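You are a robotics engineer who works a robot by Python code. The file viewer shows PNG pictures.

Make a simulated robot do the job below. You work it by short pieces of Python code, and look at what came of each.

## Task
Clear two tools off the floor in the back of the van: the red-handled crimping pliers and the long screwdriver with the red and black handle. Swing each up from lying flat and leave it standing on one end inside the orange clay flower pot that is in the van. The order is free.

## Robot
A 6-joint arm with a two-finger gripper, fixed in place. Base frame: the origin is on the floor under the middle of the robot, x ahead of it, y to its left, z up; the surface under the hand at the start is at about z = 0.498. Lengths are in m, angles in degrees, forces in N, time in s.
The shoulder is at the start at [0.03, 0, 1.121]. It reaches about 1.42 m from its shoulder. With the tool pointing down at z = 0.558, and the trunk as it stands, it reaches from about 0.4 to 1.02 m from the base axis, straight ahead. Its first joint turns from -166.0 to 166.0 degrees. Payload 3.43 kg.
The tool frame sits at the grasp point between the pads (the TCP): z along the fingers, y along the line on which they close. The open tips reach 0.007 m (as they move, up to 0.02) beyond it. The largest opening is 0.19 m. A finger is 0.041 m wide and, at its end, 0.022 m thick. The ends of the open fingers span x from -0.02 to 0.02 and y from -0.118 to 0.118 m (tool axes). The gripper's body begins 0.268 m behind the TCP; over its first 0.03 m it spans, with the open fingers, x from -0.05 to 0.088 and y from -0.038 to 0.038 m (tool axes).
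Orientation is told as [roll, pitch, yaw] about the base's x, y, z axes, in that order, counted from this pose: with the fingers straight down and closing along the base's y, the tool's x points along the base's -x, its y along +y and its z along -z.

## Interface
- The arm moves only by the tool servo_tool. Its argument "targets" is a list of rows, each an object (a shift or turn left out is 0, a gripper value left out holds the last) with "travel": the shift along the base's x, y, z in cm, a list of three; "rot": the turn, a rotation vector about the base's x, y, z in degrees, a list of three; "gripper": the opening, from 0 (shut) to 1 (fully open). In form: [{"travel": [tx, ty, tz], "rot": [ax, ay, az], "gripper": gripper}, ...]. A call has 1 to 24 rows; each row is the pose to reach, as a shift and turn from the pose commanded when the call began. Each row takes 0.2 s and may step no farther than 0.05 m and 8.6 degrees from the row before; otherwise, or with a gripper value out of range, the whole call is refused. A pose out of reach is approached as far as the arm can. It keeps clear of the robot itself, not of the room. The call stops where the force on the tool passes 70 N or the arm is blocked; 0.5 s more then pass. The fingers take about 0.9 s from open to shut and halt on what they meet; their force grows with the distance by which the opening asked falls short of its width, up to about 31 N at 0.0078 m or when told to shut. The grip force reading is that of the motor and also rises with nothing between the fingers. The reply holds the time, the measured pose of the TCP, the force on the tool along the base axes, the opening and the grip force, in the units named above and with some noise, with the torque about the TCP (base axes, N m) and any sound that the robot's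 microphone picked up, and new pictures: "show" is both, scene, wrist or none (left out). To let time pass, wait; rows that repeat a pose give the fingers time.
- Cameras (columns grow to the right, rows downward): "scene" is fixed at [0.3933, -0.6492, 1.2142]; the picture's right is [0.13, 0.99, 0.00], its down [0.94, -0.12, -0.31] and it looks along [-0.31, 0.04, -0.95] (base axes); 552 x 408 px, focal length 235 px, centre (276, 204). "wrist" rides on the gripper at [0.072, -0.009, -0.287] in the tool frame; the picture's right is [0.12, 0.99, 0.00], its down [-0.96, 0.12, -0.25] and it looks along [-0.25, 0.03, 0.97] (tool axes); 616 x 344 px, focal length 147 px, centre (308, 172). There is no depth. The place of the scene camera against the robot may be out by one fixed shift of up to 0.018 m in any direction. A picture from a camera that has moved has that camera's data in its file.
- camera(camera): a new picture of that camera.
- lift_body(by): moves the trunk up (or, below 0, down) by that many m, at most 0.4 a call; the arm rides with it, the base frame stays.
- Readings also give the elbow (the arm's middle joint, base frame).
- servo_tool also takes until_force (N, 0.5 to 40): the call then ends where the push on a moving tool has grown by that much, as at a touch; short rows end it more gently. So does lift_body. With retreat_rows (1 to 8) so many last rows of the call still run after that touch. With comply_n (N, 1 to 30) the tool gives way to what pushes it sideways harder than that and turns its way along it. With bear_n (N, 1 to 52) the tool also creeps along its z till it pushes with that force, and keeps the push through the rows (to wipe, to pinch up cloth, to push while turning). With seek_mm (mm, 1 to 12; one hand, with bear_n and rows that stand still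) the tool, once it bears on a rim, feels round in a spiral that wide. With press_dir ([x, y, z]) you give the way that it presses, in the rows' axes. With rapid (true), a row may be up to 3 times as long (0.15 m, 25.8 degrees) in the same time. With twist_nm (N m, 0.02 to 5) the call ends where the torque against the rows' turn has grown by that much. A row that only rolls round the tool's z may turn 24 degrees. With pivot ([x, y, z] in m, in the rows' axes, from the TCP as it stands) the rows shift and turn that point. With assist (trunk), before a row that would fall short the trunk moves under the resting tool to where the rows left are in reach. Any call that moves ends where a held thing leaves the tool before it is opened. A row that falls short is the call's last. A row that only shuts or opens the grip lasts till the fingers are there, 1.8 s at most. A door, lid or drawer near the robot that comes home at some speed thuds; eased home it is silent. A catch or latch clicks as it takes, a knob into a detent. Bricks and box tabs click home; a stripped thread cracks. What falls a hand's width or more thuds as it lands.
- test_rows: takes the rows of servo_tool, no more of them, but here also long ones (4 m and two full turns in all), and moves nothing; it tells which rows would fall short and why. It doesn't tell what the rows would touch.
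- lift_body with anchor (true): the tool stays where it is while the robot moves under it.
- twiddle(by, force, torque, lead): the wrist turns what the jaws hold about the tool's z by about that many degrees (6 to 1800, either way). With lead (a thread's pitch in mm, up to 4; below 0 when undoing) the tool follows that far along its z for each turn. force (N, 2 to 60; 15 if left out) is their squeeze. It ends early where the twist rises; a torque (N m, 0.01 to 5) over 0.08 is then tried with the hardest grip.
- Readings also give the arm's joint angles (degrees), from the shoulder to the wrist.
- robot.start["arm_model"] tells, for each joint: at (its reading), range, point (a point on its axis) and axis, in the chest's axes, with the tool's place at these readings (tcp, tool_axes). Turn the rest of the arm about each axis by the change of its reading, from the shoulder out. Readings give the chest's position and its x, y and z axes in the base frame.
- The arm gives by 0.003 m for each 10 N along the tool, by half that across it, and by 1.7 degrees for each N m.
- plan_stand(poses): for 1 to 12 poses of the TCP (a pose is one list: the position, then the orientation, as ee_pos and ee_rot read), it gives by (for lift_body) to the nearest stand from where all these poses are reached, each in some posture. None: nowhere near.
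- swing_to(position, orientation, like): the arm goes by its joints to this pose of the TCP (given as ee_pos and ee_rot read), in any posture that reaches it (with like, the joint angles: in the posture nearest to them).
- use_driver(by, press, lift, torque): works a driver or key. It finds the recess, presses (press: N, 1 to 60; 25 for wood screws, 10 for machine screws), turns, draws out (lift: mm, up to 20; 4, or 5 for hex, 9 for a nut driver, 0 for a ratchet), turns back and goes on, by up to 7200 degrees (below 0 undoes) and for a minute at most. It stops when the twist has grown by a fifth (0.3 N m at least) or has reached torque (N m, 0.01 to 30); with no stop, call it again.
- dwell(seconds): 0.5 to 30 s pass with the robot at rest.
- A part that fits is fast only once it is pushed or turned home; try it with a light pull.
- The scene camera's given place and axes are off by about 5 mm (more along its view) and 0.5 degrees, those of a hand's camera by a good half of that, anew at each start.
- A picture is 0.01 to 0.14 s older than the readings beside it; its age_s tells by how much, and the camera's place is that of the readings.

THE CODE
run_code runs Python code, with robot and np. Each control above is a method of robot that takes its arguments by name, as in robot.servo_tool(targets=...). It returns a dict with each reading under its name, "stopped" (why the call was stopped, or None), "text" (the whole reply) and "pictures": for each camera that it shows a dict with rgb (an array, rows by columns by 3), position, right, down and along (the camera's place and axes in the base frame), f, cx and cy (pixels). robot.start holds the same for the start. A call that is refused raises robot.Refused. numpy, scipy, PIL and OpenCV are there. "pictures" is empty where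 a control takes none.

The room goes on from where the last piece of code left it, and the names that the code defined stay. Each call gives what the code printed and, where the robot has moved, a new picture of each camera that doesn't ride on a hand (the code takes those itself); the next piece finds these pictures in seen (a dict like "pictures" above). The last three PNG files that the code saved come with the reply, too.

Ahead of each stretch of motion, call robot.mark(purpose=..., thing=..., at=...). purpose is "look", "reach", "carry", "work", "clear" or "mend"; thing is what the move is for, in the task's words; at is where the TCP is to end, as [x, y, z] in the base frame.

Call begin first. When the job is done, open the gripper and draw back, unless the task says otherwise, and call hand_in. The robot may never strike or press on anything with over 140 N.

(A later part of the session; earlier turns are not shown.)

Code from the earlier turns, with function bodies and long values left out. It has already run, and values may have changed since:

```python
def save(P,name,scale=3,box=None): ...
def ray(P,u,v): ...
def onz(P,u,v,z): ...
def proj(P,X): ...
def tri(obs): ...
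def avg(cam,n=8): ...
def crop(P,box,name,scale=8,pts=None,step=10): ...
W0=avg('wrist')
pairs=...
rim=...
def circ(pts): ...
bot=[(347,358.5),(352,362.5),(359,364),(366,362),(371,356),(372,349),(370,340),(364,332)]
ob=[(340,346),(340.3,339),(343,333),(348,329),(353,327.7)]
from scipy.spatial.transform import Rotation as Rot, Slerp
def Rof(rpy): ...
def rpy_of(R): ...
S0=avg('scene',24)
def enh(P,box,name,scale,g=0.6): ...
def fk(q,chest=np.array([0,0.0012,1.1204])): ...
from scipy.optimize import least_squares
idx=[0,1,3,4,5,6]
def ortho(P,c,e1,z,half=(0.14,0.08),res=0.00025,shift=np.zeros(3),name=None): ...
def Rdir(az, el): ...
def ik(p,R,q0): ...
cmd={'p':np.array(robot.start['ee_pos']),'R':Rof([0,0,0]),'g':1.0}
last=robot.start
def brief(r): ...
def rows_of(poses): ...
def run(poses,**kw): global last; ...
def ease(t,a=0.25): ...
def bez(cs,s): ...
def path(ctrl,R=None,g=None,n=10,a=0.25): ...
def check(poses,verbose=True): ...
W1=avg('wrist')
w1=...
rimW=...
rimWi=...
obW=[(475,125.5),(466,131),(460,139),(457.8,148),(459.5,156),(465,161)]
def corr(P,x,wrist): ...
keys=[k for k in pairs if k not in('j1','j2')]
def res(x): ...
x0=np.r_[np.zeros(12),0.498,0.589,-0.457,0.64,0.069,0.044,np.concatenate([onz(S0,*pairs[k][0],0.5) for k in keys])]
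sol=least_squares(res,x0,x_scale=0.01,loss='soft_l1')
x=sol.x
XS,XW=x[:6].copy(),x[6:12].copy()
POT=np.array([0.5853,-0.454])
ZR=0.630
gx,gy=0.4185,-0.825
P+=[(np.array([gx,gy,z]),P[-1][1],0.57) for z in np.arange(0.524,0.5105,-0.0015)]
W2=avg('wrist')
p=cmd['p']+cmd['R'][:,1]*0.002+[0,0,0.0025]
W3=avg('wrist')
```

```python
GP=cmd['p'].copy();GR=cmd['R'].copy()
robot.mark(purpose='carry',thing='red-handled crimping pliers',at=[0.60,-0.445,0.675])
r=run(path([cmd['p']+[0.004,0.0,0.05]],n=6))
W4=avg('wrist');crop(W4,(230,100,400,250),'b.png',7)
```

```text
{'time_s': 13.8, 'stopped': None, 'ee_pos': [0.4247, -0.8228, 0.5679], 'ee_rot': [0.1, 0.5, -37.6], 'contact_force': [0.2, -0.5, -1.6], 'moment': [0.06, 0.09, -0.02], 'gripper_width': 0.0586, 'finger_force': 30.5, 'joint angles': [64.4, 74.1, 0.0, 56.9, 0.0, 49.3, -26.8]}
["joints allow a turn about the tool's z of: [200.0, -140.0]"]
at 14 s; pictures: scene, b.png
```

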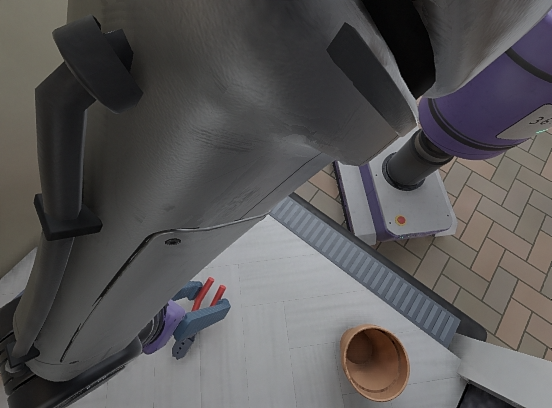

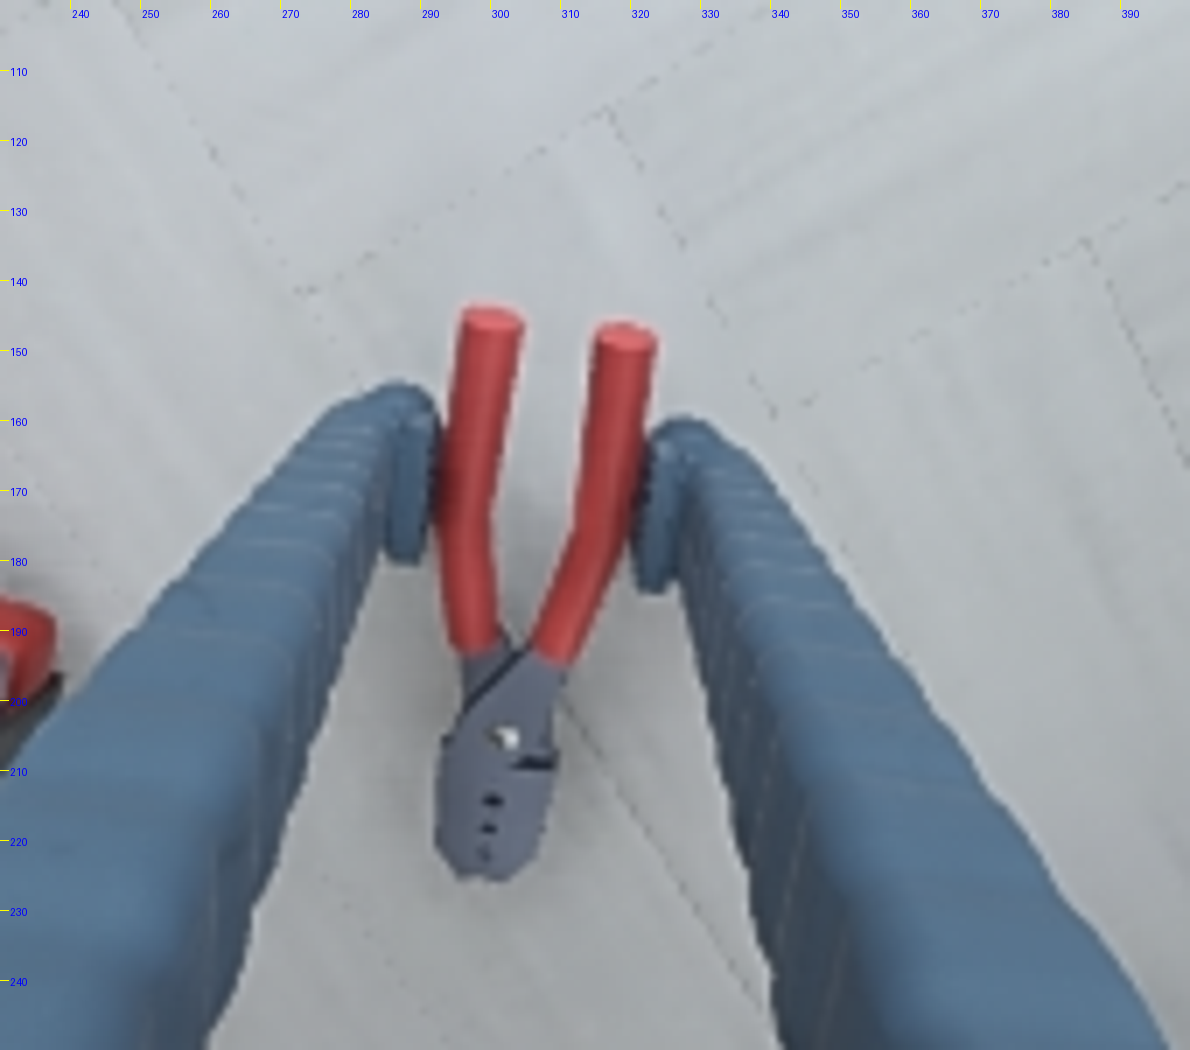

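```python
def tool_of(r): return np.array(r['ee_pos']),Rof(r['ee_rot'])
Wc3=corr(W3,XW,1)
f3={'e1':((300.9,143.3),0.507),'e2':((318.6,145.7),0.507),'r1':((297.2,196.4),0.511),'r2':((309.6,197.8),0.511),'piv':((301.2,213),0.514),'o1':((299.2,224.9),0.511),'o2':((298.7,230.7),0.511),'o3':((297.7,235.8),0.511),'tip':((297,241.5),0.511)}
M3={k:onz(Wc3,*uv,z) for k,(uv,z) in f3.items()}
ML={k:GR.T@(X-GP) for k,X in M3.items()}
for k in ML:print(k,M3[k],ML[k])
def inhand(W,f,p,R,x0=(0,0,0,0.3,0,0),extra=()):
    Wc=corr(W,XW,1)
    def T(x,k): return p+R@(Rot.from_rotvec([x[4],x[3],x[5]]).apply(ML[k]-C0)+C0+x[:3])
    def rs(x): return np.concatenate([(proj(Wc,T(x,k))-uv)/0.5 for k,uv in f.items()]+[(proj(P_,T(x,k))-uv)/1.0 for P_,k,uv in extra]+[x[:3]/[0.01,0.001,0.005],x[4:]/0.05])
    s=least_squares(rs,np.array(x0,float));print('shift',s.x[:3],'rot y,x,z',np.degrees(s.x[3:]),'res',np.std(s.fun))
    return {k:T(s.x,k) for k in ML},s.x
C0=np.array([-0.012,0,0.013])
f4={'e1':((300.3,145.3)),'e2':((319.2,147.8)),'r1':((298,193)),'r2':((308.8,194.5)),'piv':((302,205.3)),'o1':((300.2,214.3)),'o2':((299.7,218.2)),'o3':((299.2,222)),'tip':((298.7,225.6))}
Xs,xx=inhand(W4,f4,cmd['p'],cmd['R']);print(Xs['tip'],Xs['e1'])
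```

```text
e1 [ 0.3698 -0.8068  0.507 ] [ 0.0503 -0.0172  0.0122]
e2 [ 0.3917 -0.7788  0.507 ] [0.0501 0.0183 0.0122]
r1 [ 0.4617 -0.8712  0.511 ] [-0.0617 -0.0123  0.0082]
r2 [ 0.478  -0.8498  0.511 ] [-0.0616  0.0145  0.0082]
piv [ 0.4986 -0.8831  0.514 ] [-0.0983  0.0006  0.0052]
o1 [ 0.5233 -0.9034  0.511 ] [-0.1303 -0.0004  0.0082]
o2 [ 0.5356 -0.9122  0.511 ] [-0.1454  0.0001  0.0082]
o3 [ 0.546  -0.9212  0.511 ] [-0.1591 -0.0007  0.0082]
tip [ 0.5584 -0.9307  0.511 ] [-0.1747 -0.0007  0.0082]
shift [ 0.001  -0.0012  0.0013] rot y,x,z [18.1711 -0.4648  0.2326] res 0.5825126911903951
[ 0.5553 -0.9274  0.5087] [ 0.375  -0.8091  0.575 ]
at 14 s; pictures: none, as the robot has not moved
```

```python
CAM=S0['position']+XS[:3]
def segd(a,b,c):
    t=np.clip((c-a)@(b-a)/((b-a)@(b-a)),0,1);return np.linalg.norm(a+t*(b-a)-c)
def check(poses,verbose=True,every=2):
    p,R=cmd['p'],cmd['R'];q=np.array(last['joint angles']);m=[0,0]
    for i,(pp,RR,g) in enumerate(poses):
        m=np.maximum(m,[np.linalg.norm(pp-p),np.degrees(Rot.from_matrix(RR@R.T).magnitude())]);p,R=pp,RR
        if verbose:
            q,e=ik(p,R,q);J=fk(q)[2];ch=[J[2],J[3],J[4],J[5],p]
            dc=min(segd(a,b,CAM) for a,b in zip(ch[:-1],ch[1:]))
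            if i%every==0 or i==len(poses)-1:print(p.round(3),np.round(q[idx]),'el',J[3].round(2),'wr',J[5].round(2),'cam',round(dc,3),round(e,3))
    print('max step',m)
def azpath(ctrl,azs,els,g=None,n=12,a=0.25,p0=None):
    g=cmd['g'] if g is None else g;p0=cmd['p'] if p0 is None else p0;out=[]
    for i in range(1,n+1):
        s=ease(i/n,a) if a else i/n
        out.append((bez([p0]+list(ctrl),s),Rdir(float(bez(azs,s)),float(bez(els,s))),cmd['g']+(g-cmd['g'])*s))
    return out
PA=azpath([[0.37,-0.80,0.61],[0.32,-0.77,0.66],[0.32,-0.68,0.685]],[142.5,142.5,120,85],[90,90],n=16)
PB=azpath([[0.33,-0.58,0.70],[0.42,-0.47,0.85],[0.57,-0.454,0.845]],[85,45,10,0],[90,80,55,48],n=20,p0=PA[-1][0])
check(PA+PB)
```

```text
[ 0.423 -0.823  0.57 ] [ 65.  74.  57.   0.  49. -27.] el [ 0.27 -0.5   1.24] wr [ 0.42 -0.82  0.99] cam 0.074 0.0
[ 0.409 -0.817  0.581] [ 65.  72.  61.   0.  47. -27.] el [ 0.26 -0.5   1.26] wr [ 0.41 -0.82  1.  ] cam 0.075 0.0
[ 0.385 -0.804  0.601] [ 66.  68.  67.   0.  45. -25.] el [ 0.25 -0.5   1.29] wr [ 0.39 -0.8   1.02] cam 0.081 0.0
[ 0.362 -0.787  0.623] [ 67.  65.  73.   0.  42. -19.] el [ 0.24 -0.49  1.33] wr [ 0.36 -0.79  1.04] cam 0.09 0.0
[ 0.343 -0.765  0.643] [68. 61. 80.  0. 40. -9.] el [ 0.23 -0.48  1.36] wr [ 0.34 -0.77  1.06] cam 0.097 0.0
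[ 0.329 -0.737  0.662] [68. 57. 86.  0. 37.  3.] el [ 0.22 -0.46  1.39] wr [ 0.33 -0.74  1.08] cam 0.101 0.0
[ 0.321 -0.704  0.677] [68. 54. 92.  0. 34. 18.] el [ 0.22 -0.45  1.42] wr [ 0.32 -0.7   1.09] cam 0.101 0.0
[ 0.32  -0.683  0.684] [67. 52. 96.  0. 32. 27.] el [ 0.22 -0.44  1.44] wr [ 0.32 -0.68  1.1 ] cam 0.1 0.0
[ 0.32  -0.678  0.685] [67. 52. 97.  0. 32. 29.] el [ 0.22 -0.43  1.44] wr [ 0.32 -0.68  1.1 ] cam 0.1 0.0
[ 0.323 -0.662  0.689] [67. 51. 97.  2. 33. 34.] el [ 0.22 -0.43  1.45] wr [ 0.32 -0.68  1.1 ] cam 0.099 0.0
[ 0.332 -0.63   0.702] [67. 50. 99.  8. 36. 41.] el [ 0.21 -0.43  1.46] wr [ 0.31 -0.67  1.12] cam 0.103 0.0
[ 0.35  -0.59   0.727] [ 68.  47. 102.  17.  39.  47.] el [ 0.2  -0.41  1.48] wr [ 0.29 -0.66  1.13] cam 0.116 0.0
[ 0.376 -0.553  0.757] [ 69.  44. 106.  29.  39.  49.] el [ 0.18 -0.4   1.5 ] wr [ 0.27 -0.63  1.15] cam 0.136 0.0
[ 0.41  -0.519  0.788] [ 70.  40. 113.  44.  38.  47.] el [ 0.17 -0.38  1.53] wr [ 0.25 -0.6   1.16] cam 0.161 0.0
[ 0.452 -0.491  0.815] [ 69.  37. 120.  62.  36.  40.] el [ 0.17 -0.35  1.55] wr [ 0.24 -0.55  1.17] cam 0.184 0.0
[ 0.5   -0.469  0.836] [ 66.  36. 126.  81.  36.  32.] el [ 0.18 -0.34  1.56] wr [ 0.25 -0.5   1.17] cam 0.205 0.0
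[ 0.544 -0.458  0.844] [ 62.  35. 129.  96.  36.  25.] el [ 0.2  -0.32  1.56] wr [ 0.27 -0.47  1.16] cam 0.218 0.0
[ 0.567 -0.454  0.845] [ 60.  36. 129. 102.  36.  22.] el [ 0.21 -0.32  1.56] wr [ 0.29 -0.46  1.15] cam 0.222 0.0
[ 0.57  -0.454  0.845] [ 60.  36. 129. 103.  36.  22.] el [ 0.22 -0.32  1.56] wr [ 0.29 -0.45  1.15] cam 0.223 0.0
max step [0.0287 7.9953]
at 14 s; pictures: none, as the robot has not moved
```

```python
PA=azpath([[0.39,-0.81,0.63],[0.32,-0.77,0.675],[0.32,-0.68,0.695]],[142.5,142.5,120,85],[90,90],n=20)
check(PA,False)
robot.mark(purpose='carry',thing='red-handled crimping pliers',at=[0.60,-0.454,0.68])
r=run(PA)
W5=avg('wrist');S5=avg('scene');crop(W5,(250,110,370,230),'b.png',9)
```

```text
max step [0.0161 5.9193]
{'time_s': 18.1, 'stopped': None, 'ee_pos': [0.3189, -0.6799, 0.6947], 'ee_rot': [0.0, 0.2, -94.9], 'contact_force': [0.0, 0.0, -2.6], 'moment': [0.04, 0.0, 0.04], 'gripper_width': 0.0586, 'finger_force': 28.6, 'joint angles': [67.1, 50.7, 0.0, 96.3, 0.4, 33.3, 27.5]}
["joints allow a turn about the tool's z of: [140.0, -200.0]"]
at 18 s; pictures: scene, b.png
```

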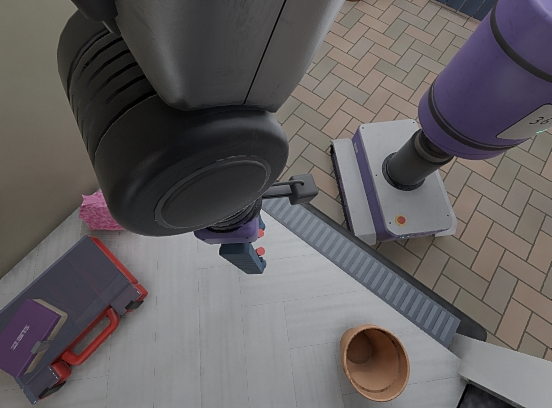

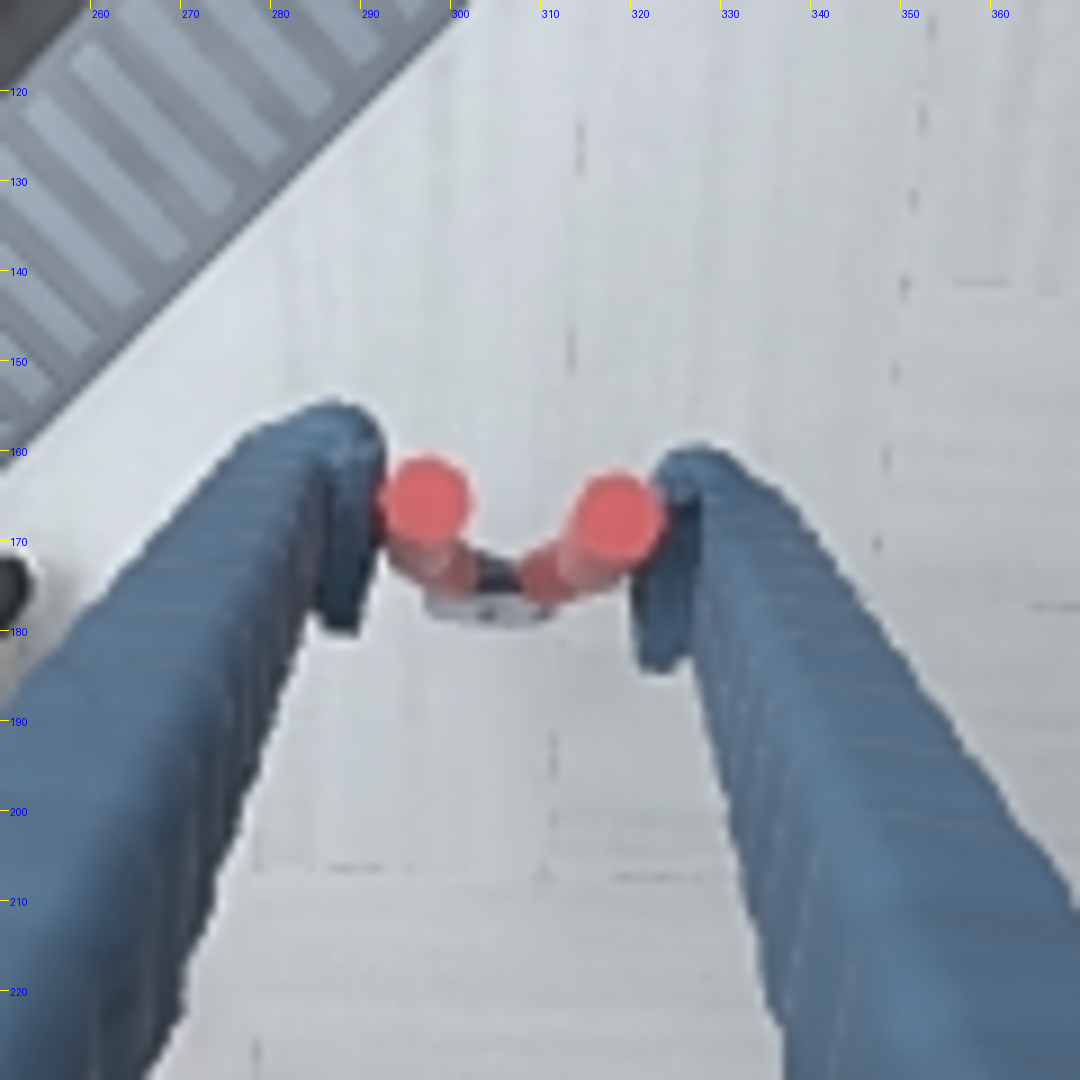

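```python
f5={'e1':(297.3,165.5),'e2':(318.7,167.3),'piv':(304.2,178.2)}
Xs,xx=inhand(W5,f5,cmd['p'],cmd['R'],x0=(0,0,0,1.2,0,0));print(Xs['tip'],Xs['e1'],Xs['e2'])
Sc=corr(S5,XS,0)
crop(S5,(215,195,300,290),'a.png',10,pts=[proj(Sc,X) for X in Xs.values()]+[proj(Sc,cmd['p'])])
```

```text
shift [ 0.0071 -0.0012 -0.    ] rot y,x,z [68.2779  1.8173 -0.2018] res 0.552641492389166
[ 0.3099 -0.749   0.5327] [ 0.304  -0.6615  0.7406] [ 0.3395 -0.664   0.7395]
at 18 s; pictures: a.png
```

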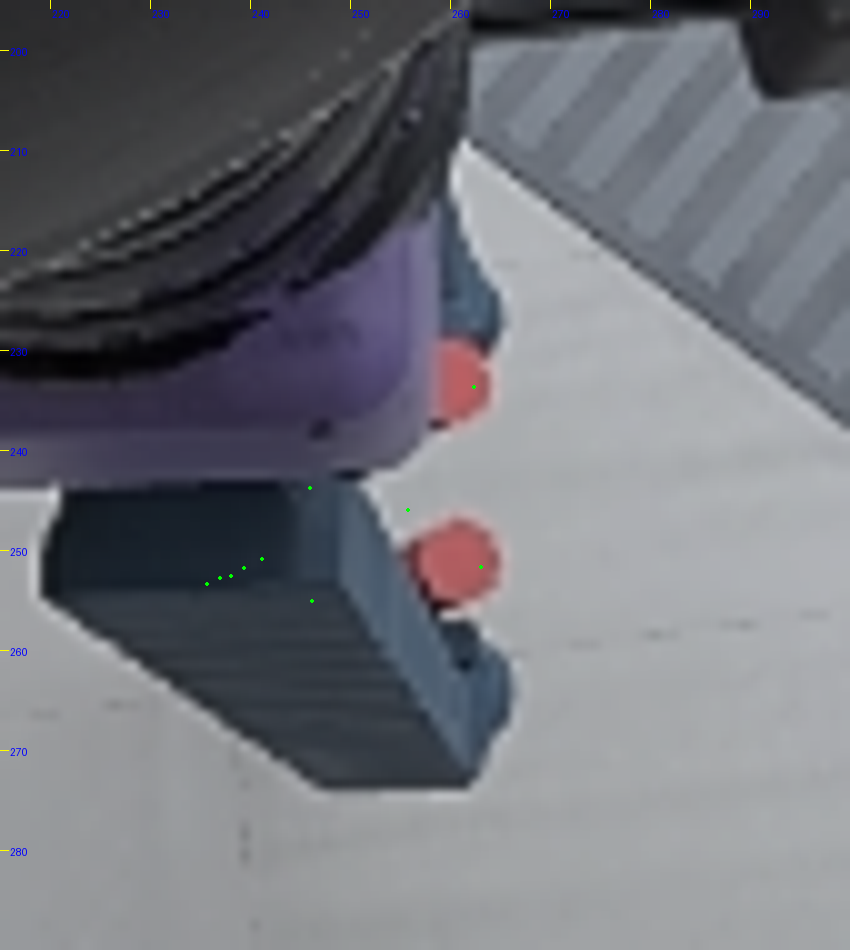

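```python
TIP=cmd['R'].T@(Xs['tip']-cmd['p']);TIP[1]=-0.002;print(TIP)
AP=115.
Re=Rdir(AP,77);pe=np.r_[POT,0.660]-Re@TIP;print(pe)
PB=azpath([[0.32,-0.55,0.76],[0.42,-0.45,0.85],pe],[85,AP],[90,90,77],n=20)
check(PB)
for p,R,g in PB[8:]:
    t=p+R@TIP;print(t,np.linalg.norm(t[:2]-POT))
print(robot.test_rows(targets=rows_of(PB))['text'])
```

```text
[-0.0696 -0.002   0.1623]
[ 0.5739 -0.4248  0.8338]
[ 0.32  -0.677  0.696] [67. 51. 97.  0. 33. 28.] el [ 0.21 -0.43  1.45] wr [ 0.32 -0.68  1.11] cam 0.097 0.0
[ 0.321 -0.657  0.707] [ 66.  49. 100.   0.  31.  27.] el [ 0.21 -0.42  1.47] wr [ 0.32 -0.66  1.12] cam 0.095 0.0
[ 0.328 -0.618  0.729] [ 64.  45. 105.   0.  30.  25.] el [ 0.22 -0.39  1.49] wr [ 0.33 -0.62  1.14] cam 0.092 0.0
[ 0.346 -0.572  0.757] [ 61.  41. 109.   1.  31.  24.] el [ 0.23 -0.36  1.52] wr [ 0.35 -0.58  1.17] cam 0.089 0.0
[ 0.373 -0.532  0.783] [ 58.  38. 111.   2.  33.  23.] el [ 0.24 -0.33  1.54] wr [ 0.37 -0.55  1.2 ] cam 0.1 0.0
[ 0.408 -0.496  0.806] [ 54.  37. 110.   3.  38.  22.] el [ 0.25 -0.3   1.55] wr [ 0.41 -0.53  1.22] cam 0.123 0.0
[ 0.451 -0.466  0.823] [ 50.  37. 106.   4.  43.  21.] el [ 0.27 -0.29  1.55] wr [ 0.46 -0.51  1.24] cam 0.153 0.0
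[ 0.502 -0.443  0.834] [ 46.  39. 100.   5.  49.  21.] el [ 0.3  -0.28  1.54] wr [ 0.52 -0.5   1.24] cam 0.193 0.0
[ 0.547 -0.43   0.836] [43. 42. 94.  6. 55. 20.] el [ 0.33 -0.28  1.52] wr [ 0.58 -0.51  1.24] cam 0.232 0.0
[ 0.571 -0.425  0.834] [41. 44. 89.  6. 59. 20.] el [ 0.35 -0.28  1.5 ] wr [ 0.61 -0.51  1.24] cam 0.254 0.0
[ 0.574 -0.425  0.834] [41. 44. 89.  6. 59. 20.] el [ 0.35 -0.28  1.5 ] wr [ 0.61 -0.51  1.24] cam 0.257 0.0
max step [0.0285 2.4336]
[ 0.3793 -0.5939  0.6178] 0.24897396124020013
[ 0.3977 -0.5728  0.6289] 0.2220388557913309
[ 0.418  -0.5528  0.6388] 0.19433810303038973
[ 0.4399 -0.5339  0.6473] 0.16593252370700534
[ 0.4634 -0.5162  0.6542] 0.13688628398972413
[ 0.4883 -0.4998  0.6593] 0.10726529706751356
[ 0.5146 -0.4848  0.6624] 0.07713559528137576
[ 0.5392 -0.4725  0.6633] 0.04963724943914681
[ 0.5591 -0.4639  0.6627] 0.02802963595941726
[ 0.5735 -0.4582  0.6615] 0.012489949591192392
[ 0.5823 -0.455   0.6604] 0.003127131154453899
[ 0.5853 -0.454   0.66  ] 0.0
every row is in reach
at 18 s; pictures: scene
```

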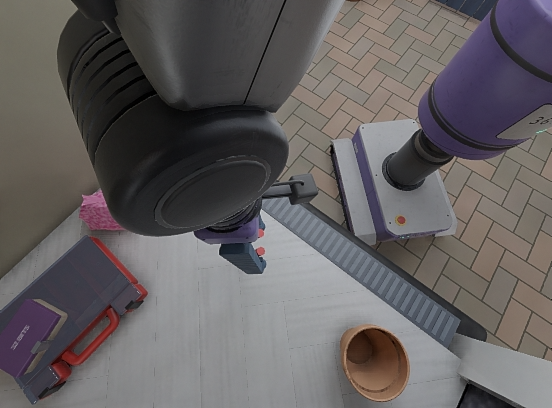

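```python
PB=azpath([[0.315,-0.54,0.75],[0.41,-0.44,0.85],pe],[85,AP],[90,90,77],n=19)
check(PB,False)
robot.mark(purpose='carry',thing='red-handled crimping pliers',at=[0.56,-0.40,0.677])
r=run(PB)
W6=avg('wrist');S6=avg('scene');crop(W6,(240,110,380,240),'b.png',8)
Sc=corr(S6,XS,0)
crop(S6,(320,290,500,408),'a.png',8,pts=[proj(Sc,cmd['p']+cmd['R']@TIP),proj(Sc,cmd['p'])]);save(W6,'w.png',2)
```

```text
max step [0.0303 2.5418]
{'time_s': 22.3, 'stopped': None, 'ee_pos': [0.5744, -0.4241, 0.8329], 'ee_rot': [0.2, 12.8, -64.9], 'contact_force': [-0.1, -0.4, -2.7], 'moment': [0.01, -0.04, -0.01], 'gripper_width': 0.0586, 'finger_force': 27.8, 'joint angles': [41.1, 43.9, 0.0, 89.3, 6.2, 58.7, 20.2]}
["joints allow a turn about the tool's z of: [150.0, -190.0]"]
at 22 s; pictures: scene, b.png, a.png, w.png
```

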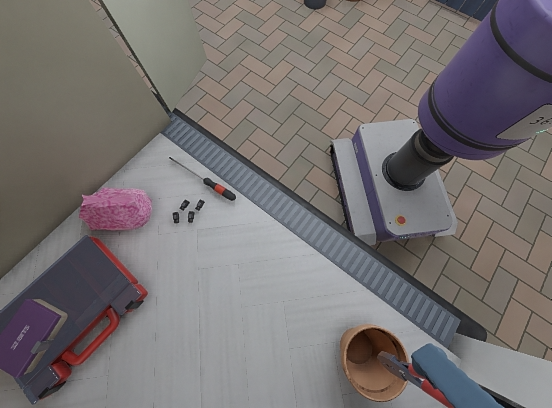

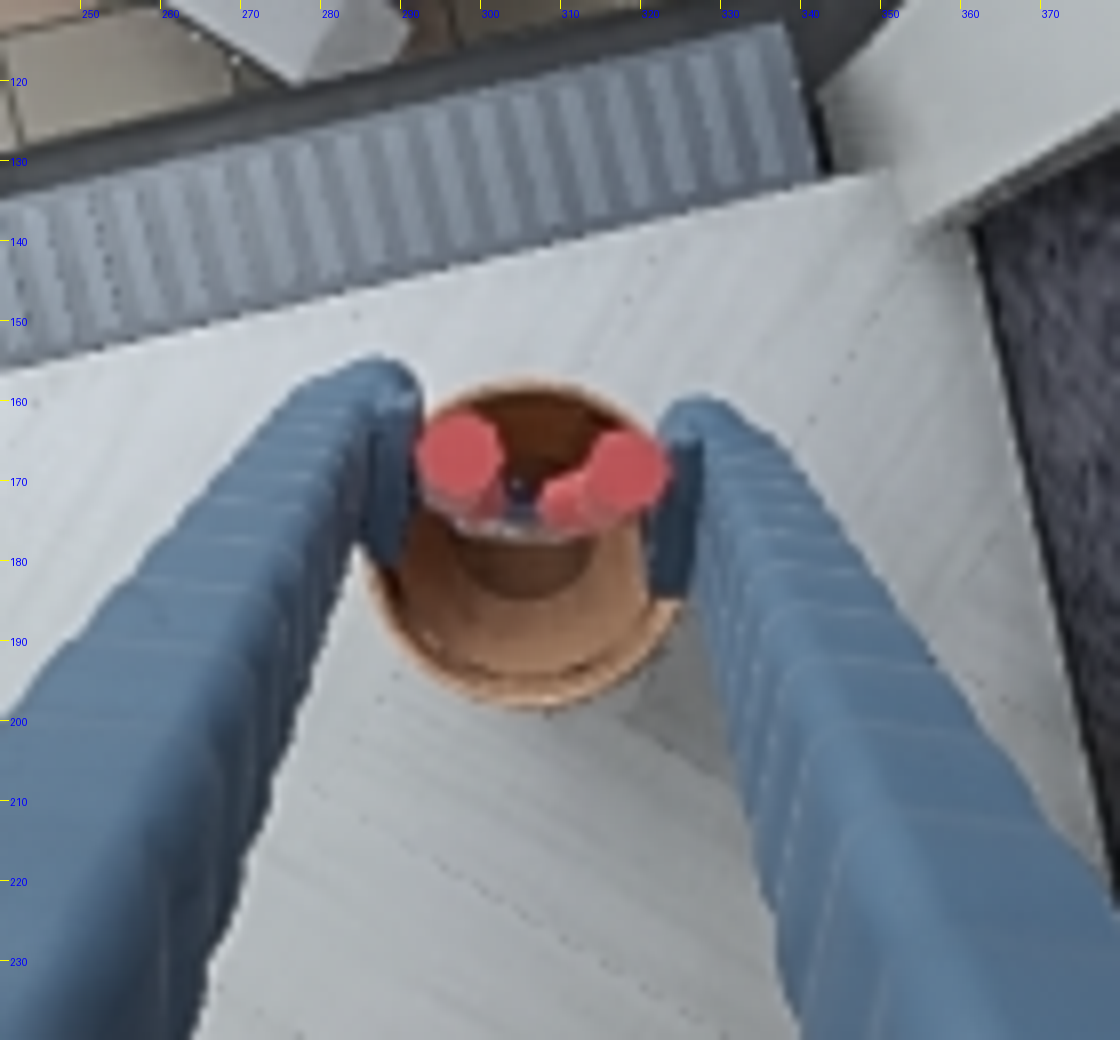

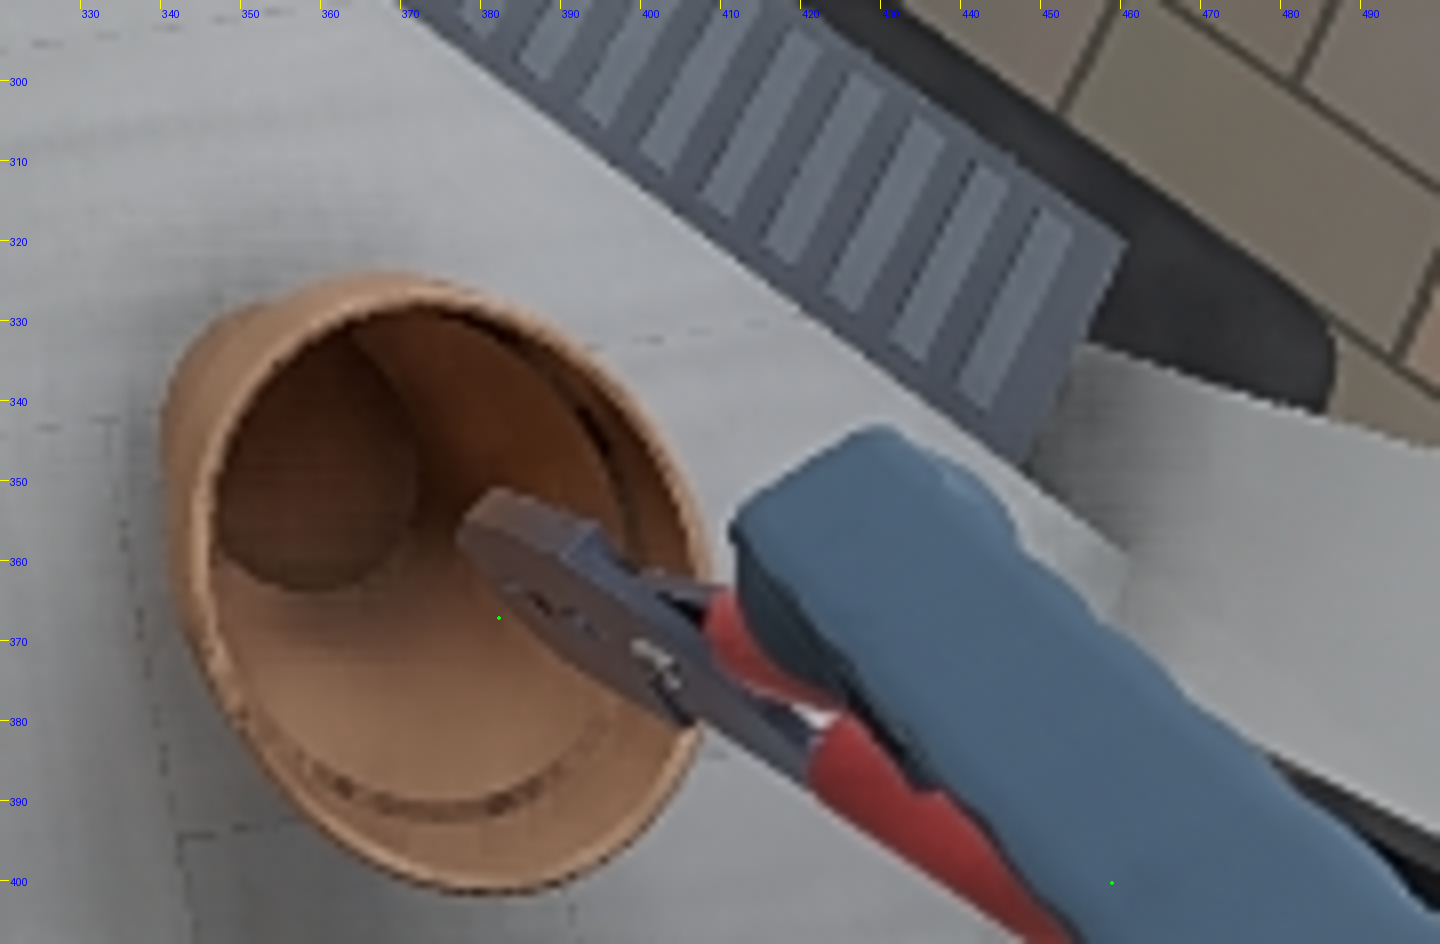

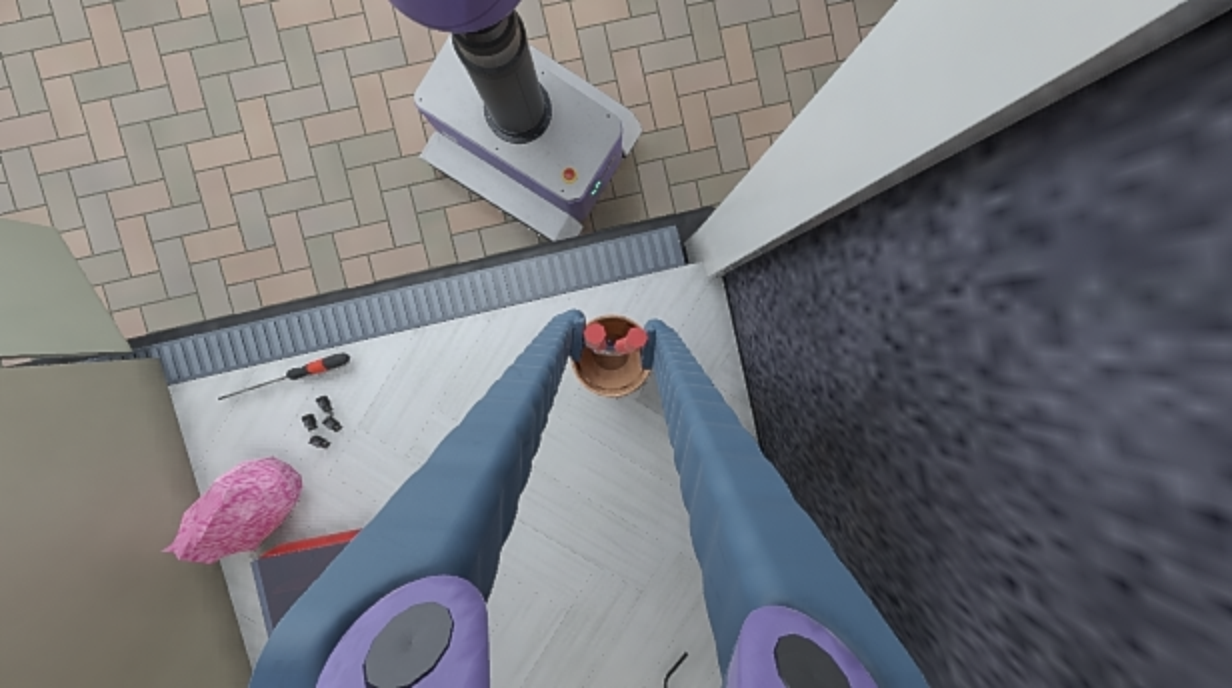

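```python
f6={'e1':(297.4,166.2),'e2':(318.4,168.4),'piv':(304.3,176.4)}
ex=[(Sc,'o1',(393,368.2)),(Sc,'o2',(387.7,365.5)),(Sc,'o3',(383.5,363.4)),(Sc,'piv',(402,373))]
Xs,xx=inhand(W6,f6,cmd['p'],cmd['R'],x0=(0,0,0,1.2,0,0),extra=ex)
h=np.array([np.cos(np.radians(AP)),np.sin(np.radians(AP)),0]);l=np.cross([0,0,1],h)
def potf(X):d=X-np.r_[POT,0];return np.array([d@h,d@l,d[2]])
for k in Xs:print(k,potf(Xs[k]))
Wc=corr(W6,XW,1)
print(circ([onz(Wc,*p,ZR) for p in [(306,157.5),(296,159.8),(316,160.3),(286,181),(291,192),(300,197.8),(310,198.5),(319,194),(325,186)]]))
print(circ([onz(Wc,*p,0.505) for p in [(297,179),(300,183),(305,184.8),(310,183.6),(314,178.5)]]))
crop(S6,(360,330,470,408),'a.png',10,pts=[proj(Sc,X) for X in Xs.values()])
```

```text
shift [ 0.0056 -0.001   0.0138] rot y,x,z [69.5885  1.6555  1.086 ] res 0.8944915813418886
e1 [0.0382 0.0143 0.8687]
e2 [ 0.0385 -0.0213  0.8673]
r1 [0.0198 0.0127 0.758 ]
r2 [ 0.0201 -0.0141  0.7572]
piv [0.0123 0.0008 0.7218]
o1 [0.0111 0.0029 0.6897]
o2 [0.0092 0.0028 0.6747]
o3 [0.0074 0.004  0.6611]
tip [0.0054 0.0045 0.6457]
(array([ 0.5915, -0.4481]), np.float64(0.06957484719341601), np.float64(0.0006321879209413743))
(array([ 0.59 , -0.448]), np.float64(0.038009914404998756), np.float64(6.161844859553582e-05))
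at 22 s; pictures: a.png
```

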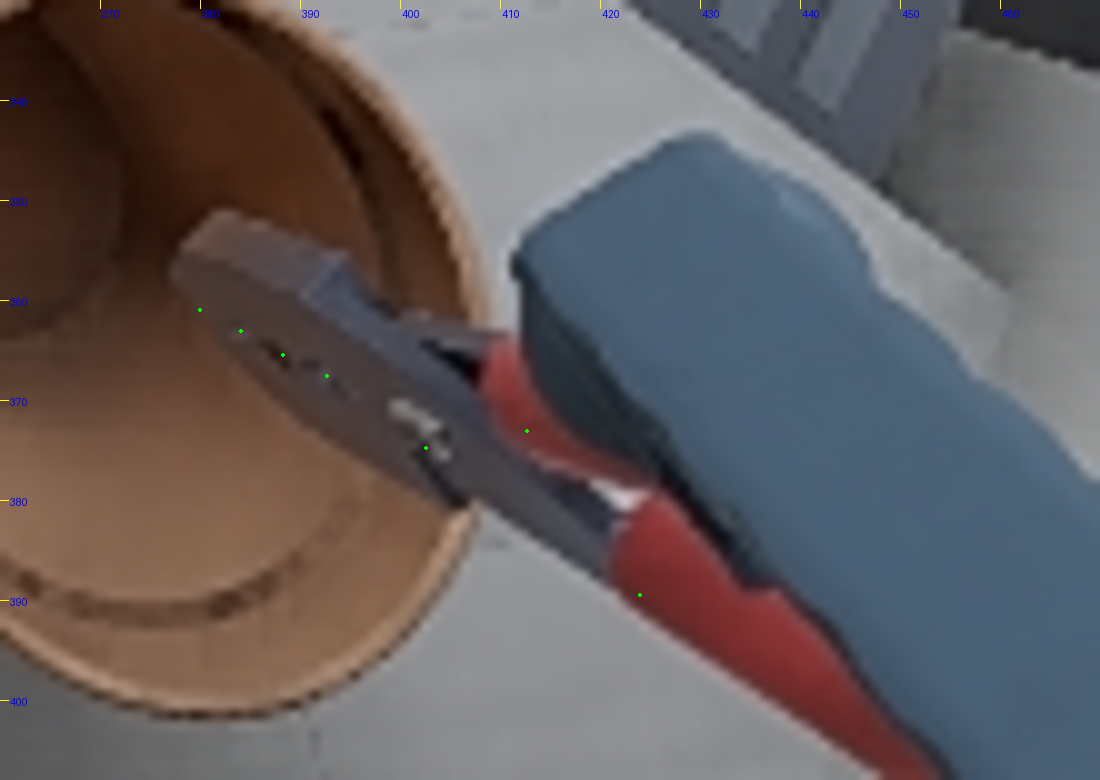

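```python
crop(W6,(100,160,190,230),'b.png',12)
rim6=[(306,157.5),(296,159.8),(316,160.3),(286,181),(291,192),(300,197.8),(310,198.5),(319,194),(325,186)]
w2={'fl1':(270.2,144.8),'fl2':(320.5,113.3),'h1':(292.6,142),'h2':(328.6,146.4),'piv':(302.6,211.4)}
w6={'sd_tip':(109,199.7),'sd_end':(175.3,178.2)}
p6,R6=cmd['p'].copy(),cmd['R'].copy()
def res(x):
    s=corr(S0,x[:6],0);a,b,c2,c6=[corr(W_,x[6:12],1) for W_ in(W0,W1,W2,W6)];zf=x[12];c=x[13:15];zr,ro,rb=x[15:18]
    r=list(x[:3]/0.01)+list(x[3:6]/0.008)+list(x[6:9]/0.003)+list(x[9:12]/0.005)+[(zf-0.4985)/0.0007]
    for i,k in enumerate(keys):
        X=x[18+3*i:21+3*i];sg=0.5 if k.startswith('fl') else 0.8
        r+=list((proj(s,X)-pairs[k][0])/sg)+list((proj(a,X)-pairs[k][1])/sg)
        for P_,w_ in((b,w1),(c2,w2),(c6,w6)):
            if k in w_:r+=list((proj(P_,X)-w_[k])/sg)
        if k.startswith('fl'):r.append((X[2]-zf)/0.0002)
    for P_,pts,z,rr in((s,rim,zr,ro),(b,rimW,zr,ro),(c6,rim6,zr,ro),(s,ob,zf+0.001,rb),(b,obW,zf+0.001,rb)):
        r+=[(np.linalg.norm(onz(P_,*p,z)[:2]-c)-rr)/0.0015 for p in pts]
    r.append((proj(c6,p6+R6@[-0.02,0,-0.02])[0]-305.2)/0.3)
    return np.array(r)
sol=least_squares(res,x0,x_scale=0.01,loss='soft_l1');x=sol.x
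print(x[:6],x[6:12],x[12:18],np.std(sol.fun),sol.fun[-1])
for i,k in enumerate(keys[:7]):print(k,x[18+3*i:21+3*i])
XS2,XW2=x[:6].copy(),x[6:12].copy()
print(circ([onz(corr(W6,XW2,1),*p,x[15]) for p in rim6]),circ([onz(corr(W1,XW2,1),*p,x[15]) for p in rimWi]))
XS,XW=XS2,XW2
Wc3=corr(W3,XW,1);ML={k:GR.T@(onz(Wc3,*uv,z)-GP) for k,(uv,z) in f3.items()}
Sc=corr(S6,XS,0);ex=[(Sc,)+e[1:] for e in ex];POT=x[13:15].copy();ZR=x[15]
for e_ in (ex,()):
    Xs,xx=inhand(W6,f6,cmd['p'],cmd['R'],x0=(0,0,0,1.2,0,0),extra=e_)
    for k in('e1','e2','r1','r2','piv','tip'):print(k,potf(Xs[k]))
```

```text
[ 0.0058  0.0043 -0.0034 -0.0055  0.0001 -0.0026] [ 0.0015  0.0051  0.0032 -0.0002 -0.0007 -0.0024] [ 0.4987  0.5924 -0.4512  0.6281  0.0703  0.0459] 0.5564592432649963 -0.6038380026276021
sd_tip [-0.0322 -0.9495  0.5143]
sd_neck [ 0.0635 -0.8364  0.5142]
sd_red [ 0.1047 -0.7878  0.518 ]
sd_end [ 0.1418 -0.741   0.5091]
h1 [ 0.359  -0.8232  0.504 ]
h2 [ 0.4034 -0.766   0.5066]
piv [ 0.4965 -0.8823  0.5135]
(array([ 0.5929, -0.4506]), np.float64(0.06983107784486274), np.float64(0.0006333691334366396)) (array([ 0.5921, -0.4517]), np.float64(0.06541707977843478), np.float64(0.00036481942076945704))
shift [ 0.0056 -0.0004  0.0035] rot y,x,z [69.7538  0.8691  0.372 ] res 0.5353346703508479
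e1 [0.0358 0.0219 0.8758]
e2 [ 0.036  -0.0137  0.8748]
r1 [0.0177 0.0189 0.7648]
r2 [ 0.0179 -0.008   0.7644]
piv [0.0102 0.0065 0.7287]
tip [0.0035 0.0092 0.6525]
shift [ 0.0066 -0.0005  0.0007] rot y,x,z [70.2751  1.0094  0.3687] res 0.27698587617215203
e1 [0.0357 0.0219 0.8788]
e2 [ 0.0359 -0.0137  0.8778]
r1 [0.0186 0.019  0.7676]
r2 [ 0.0188 -0.0079  0.7672]
piv [0.0114 0.0067 0.7314]
tip [0.0054 0.0094 0.6552]
at 22 s; pictures: b.png
```

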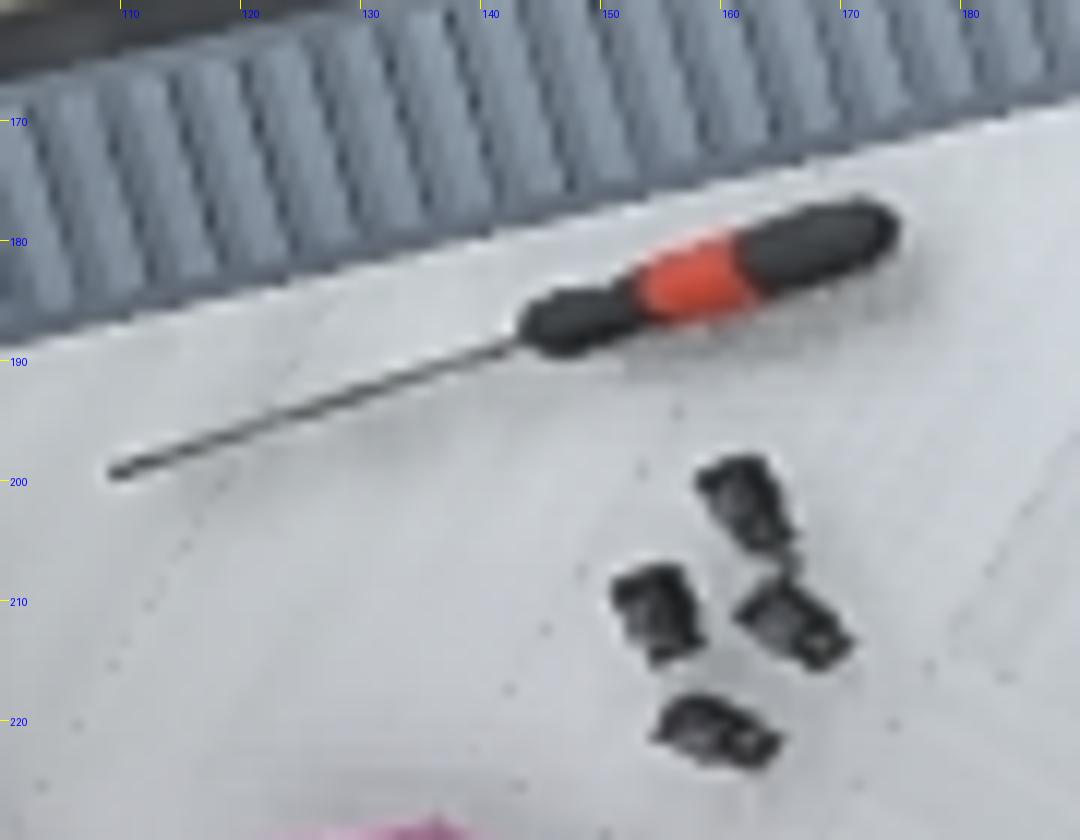

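```python
tipw=np.r_[POT,0]+h*0.009+l*0.0092+[0,0,0.654]
TIP=cmd['R'].T@(tipw-cmd['p']);print(TIP)
Rf=Rot.from_rotvec(h*np.radians(-1.2)).as_matrix()@Rdir(AP,85)
E=cmd['R'].T@((Xs['e1']+Xs['e2'])/2-cmd['p'])
pf=np.r_[POT,0.505]+h*0.015-Rf@TIP;print(pf,potf(pf+Rf@E))
P=path([(cmd['p']+pf)/2-h*0.006,pf+[0,0,0.016]],Rf,n=12)
check(P,False)
robot.mark(purpose='carry',thing='red-handled crimping pliers',at=pf.tolist())
r=run(P)
if r['contact_force'][2]<-1.2:
    r=run([(pf+[0,0,dz],Rf,0) for dz in np.arange(0.014,-0.0101,-0.0015)],until_force=2.2)
W7=avg('wrist');S7=avg('scene');crop(W7,(250,120,370,240),'b.png',8);crop(S7,(320,290,460,408),'a.png',8)
```

```text
[-0.0626 -0.0036  0.1701]
[ 0.5659 -0.3945  0.6799] [ 0.0727 -0.0006  0.7234]
max step [0.0165 0.8988]
{'time_s': 24.8, 'stopped': None, 'ee_pos': [0.5666, -0.3947, 0.6968], 'ee_rot': [1.2, 5.0, -64.8], 'contact_force': [-0.6, -0.2, -2.6], 'moment': [0.03, 0.04, 0.0], 'gripper_width': 0.0586, 'finger_force': 28.4, 'joint angles': [38.4, 47.8, 0.0, 104.3, 6.3, 31.9, 21.0]}
["joints allow a turn about the tool's z of: [150.0, -190.0]"]
{'time_s': 27.3, 'stopped': "stopped in row 10: the force on the tool changed by as much as was asked; the commanded pose now lies on the row's line, as far along as the tool got", 'ee_pos': [0.5671, -0.3937, 0.6817], 'ee_rot': [1.2, 5.0, -64.8], 'contact_force': [-0.2, -0.3, -1.8], 'moment': [0.0, 0.05, -0.01], 'gripper_width': 0.0586, 'finger_force': 28.9, 'joint angles': [38.4, 48.9, 0.0, 104.4, 6.6, 30.8, 20.7]}
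["joints allow a turn about the tool's z of: [150.0, -190.0]", "stopped in row 10: the force on the tool changed by as much as was asked; the commanded pose now lies on the row's line, as far along as the tool got"]
at 27 s; pictures: scene, b.png, a.png
```

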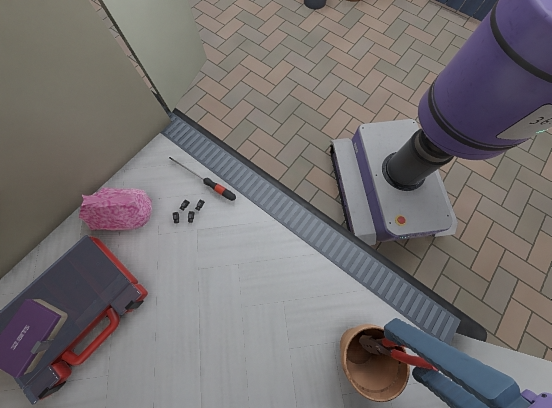

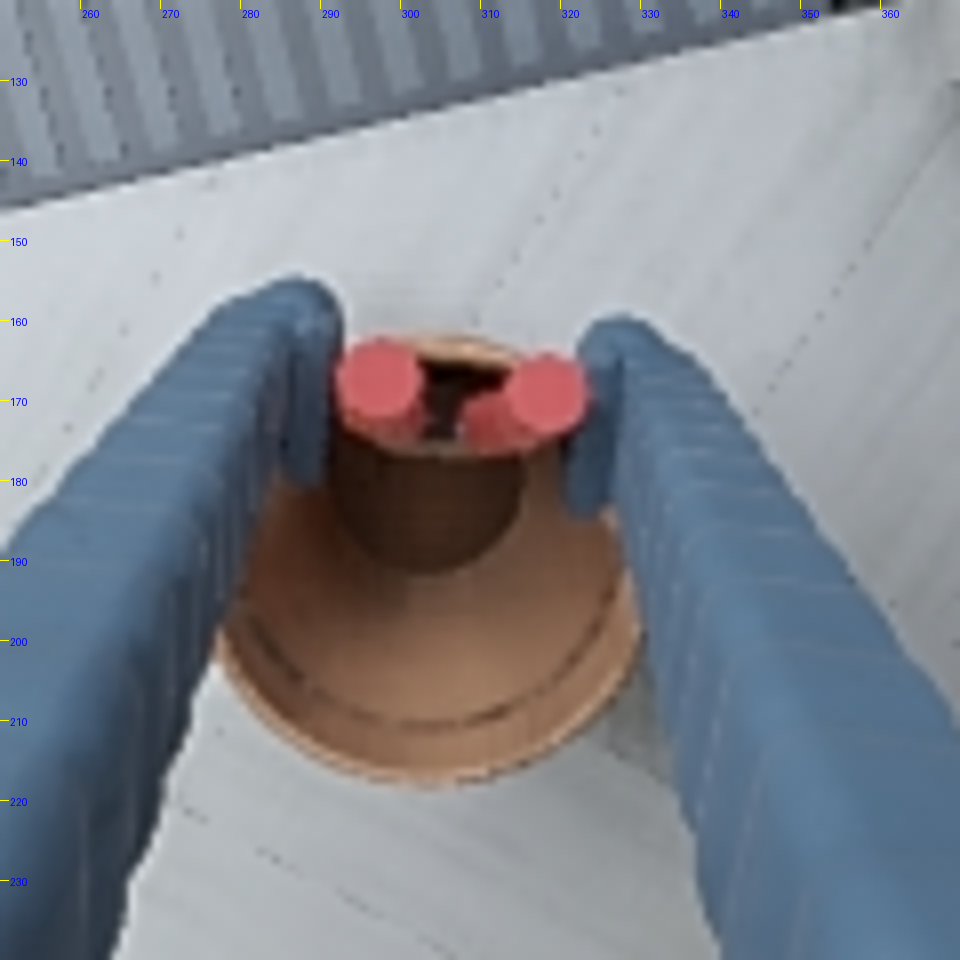

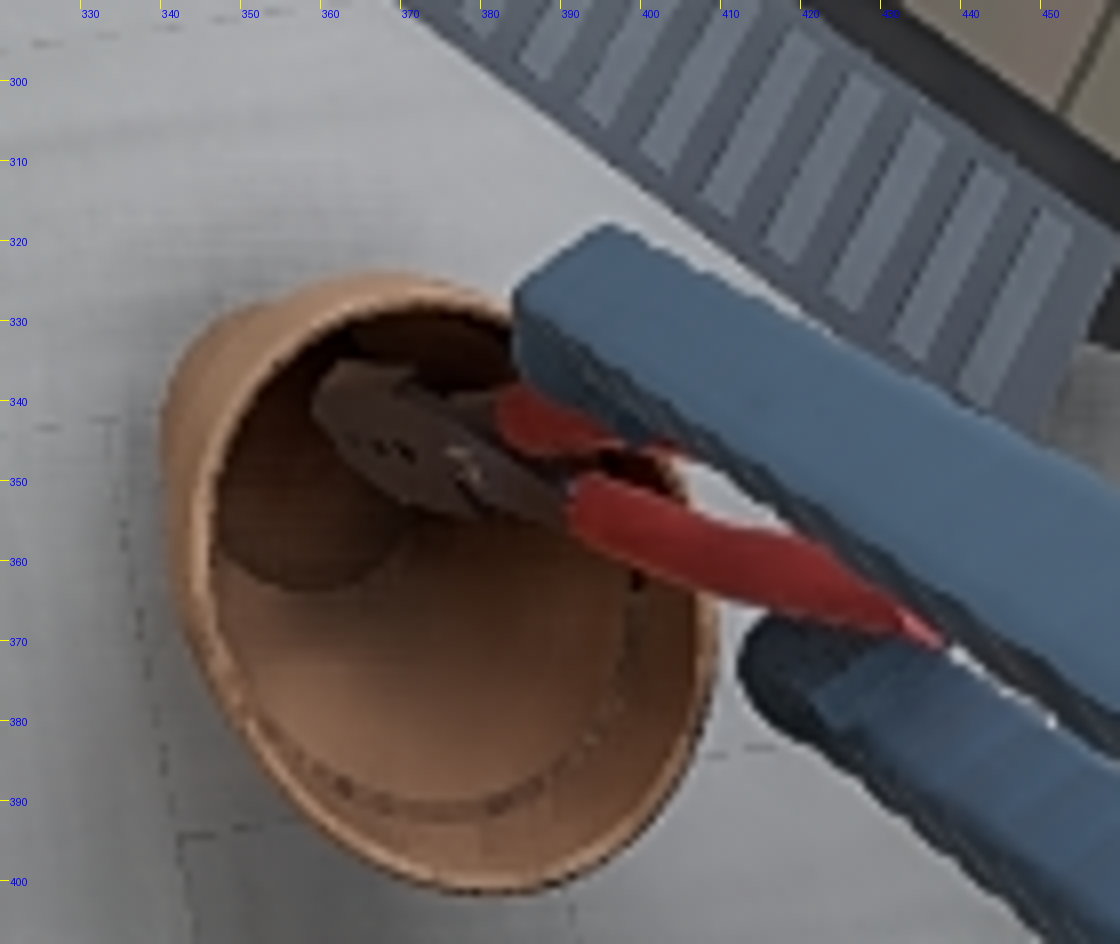

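```python
cmd['R']=Rf;cmd['p']=np.array([pf[0],pf[1],0.6815])
p=cmd['p']+[0,0,-0.0007]
robot.mark(purpose='clear',thing='red-handled crimping pliers',at=p.tolist())
r=run([(p,Rf,g) for g in (0.29,0.325,0.36,0.40,0.44,0.49,0.6)])
W8=avg('wrist');S8=avg('scene');crop(W8,(250,120,370,240),'b.png',8);crop(S8,(320,290,460,408),'a.png',8)
```

```text
{'time_s': 29.3, 'stopped': None, 'ee_pos': [0.567, -0.3944, 0.683], 'ee_rot': [1.2, 5.0, -64.9], 'contact_force': [-0.4, 0.4, 0.3], 'moment': [-0.02, -0.01, -0.02], 'gripper_width': 0.1145, 'finger_force': 0.0, 'joint angles': [38.4, 49.0, 0.0, 104.4, 6.4, 30.7, 20.9]}
['mean force: [-0.03, 0.01, -0.39]', "joints allow a turn about the tool's z of: [150.0, -190.0]"]
at 29 s; pictures: scene, b.png, a.png
```

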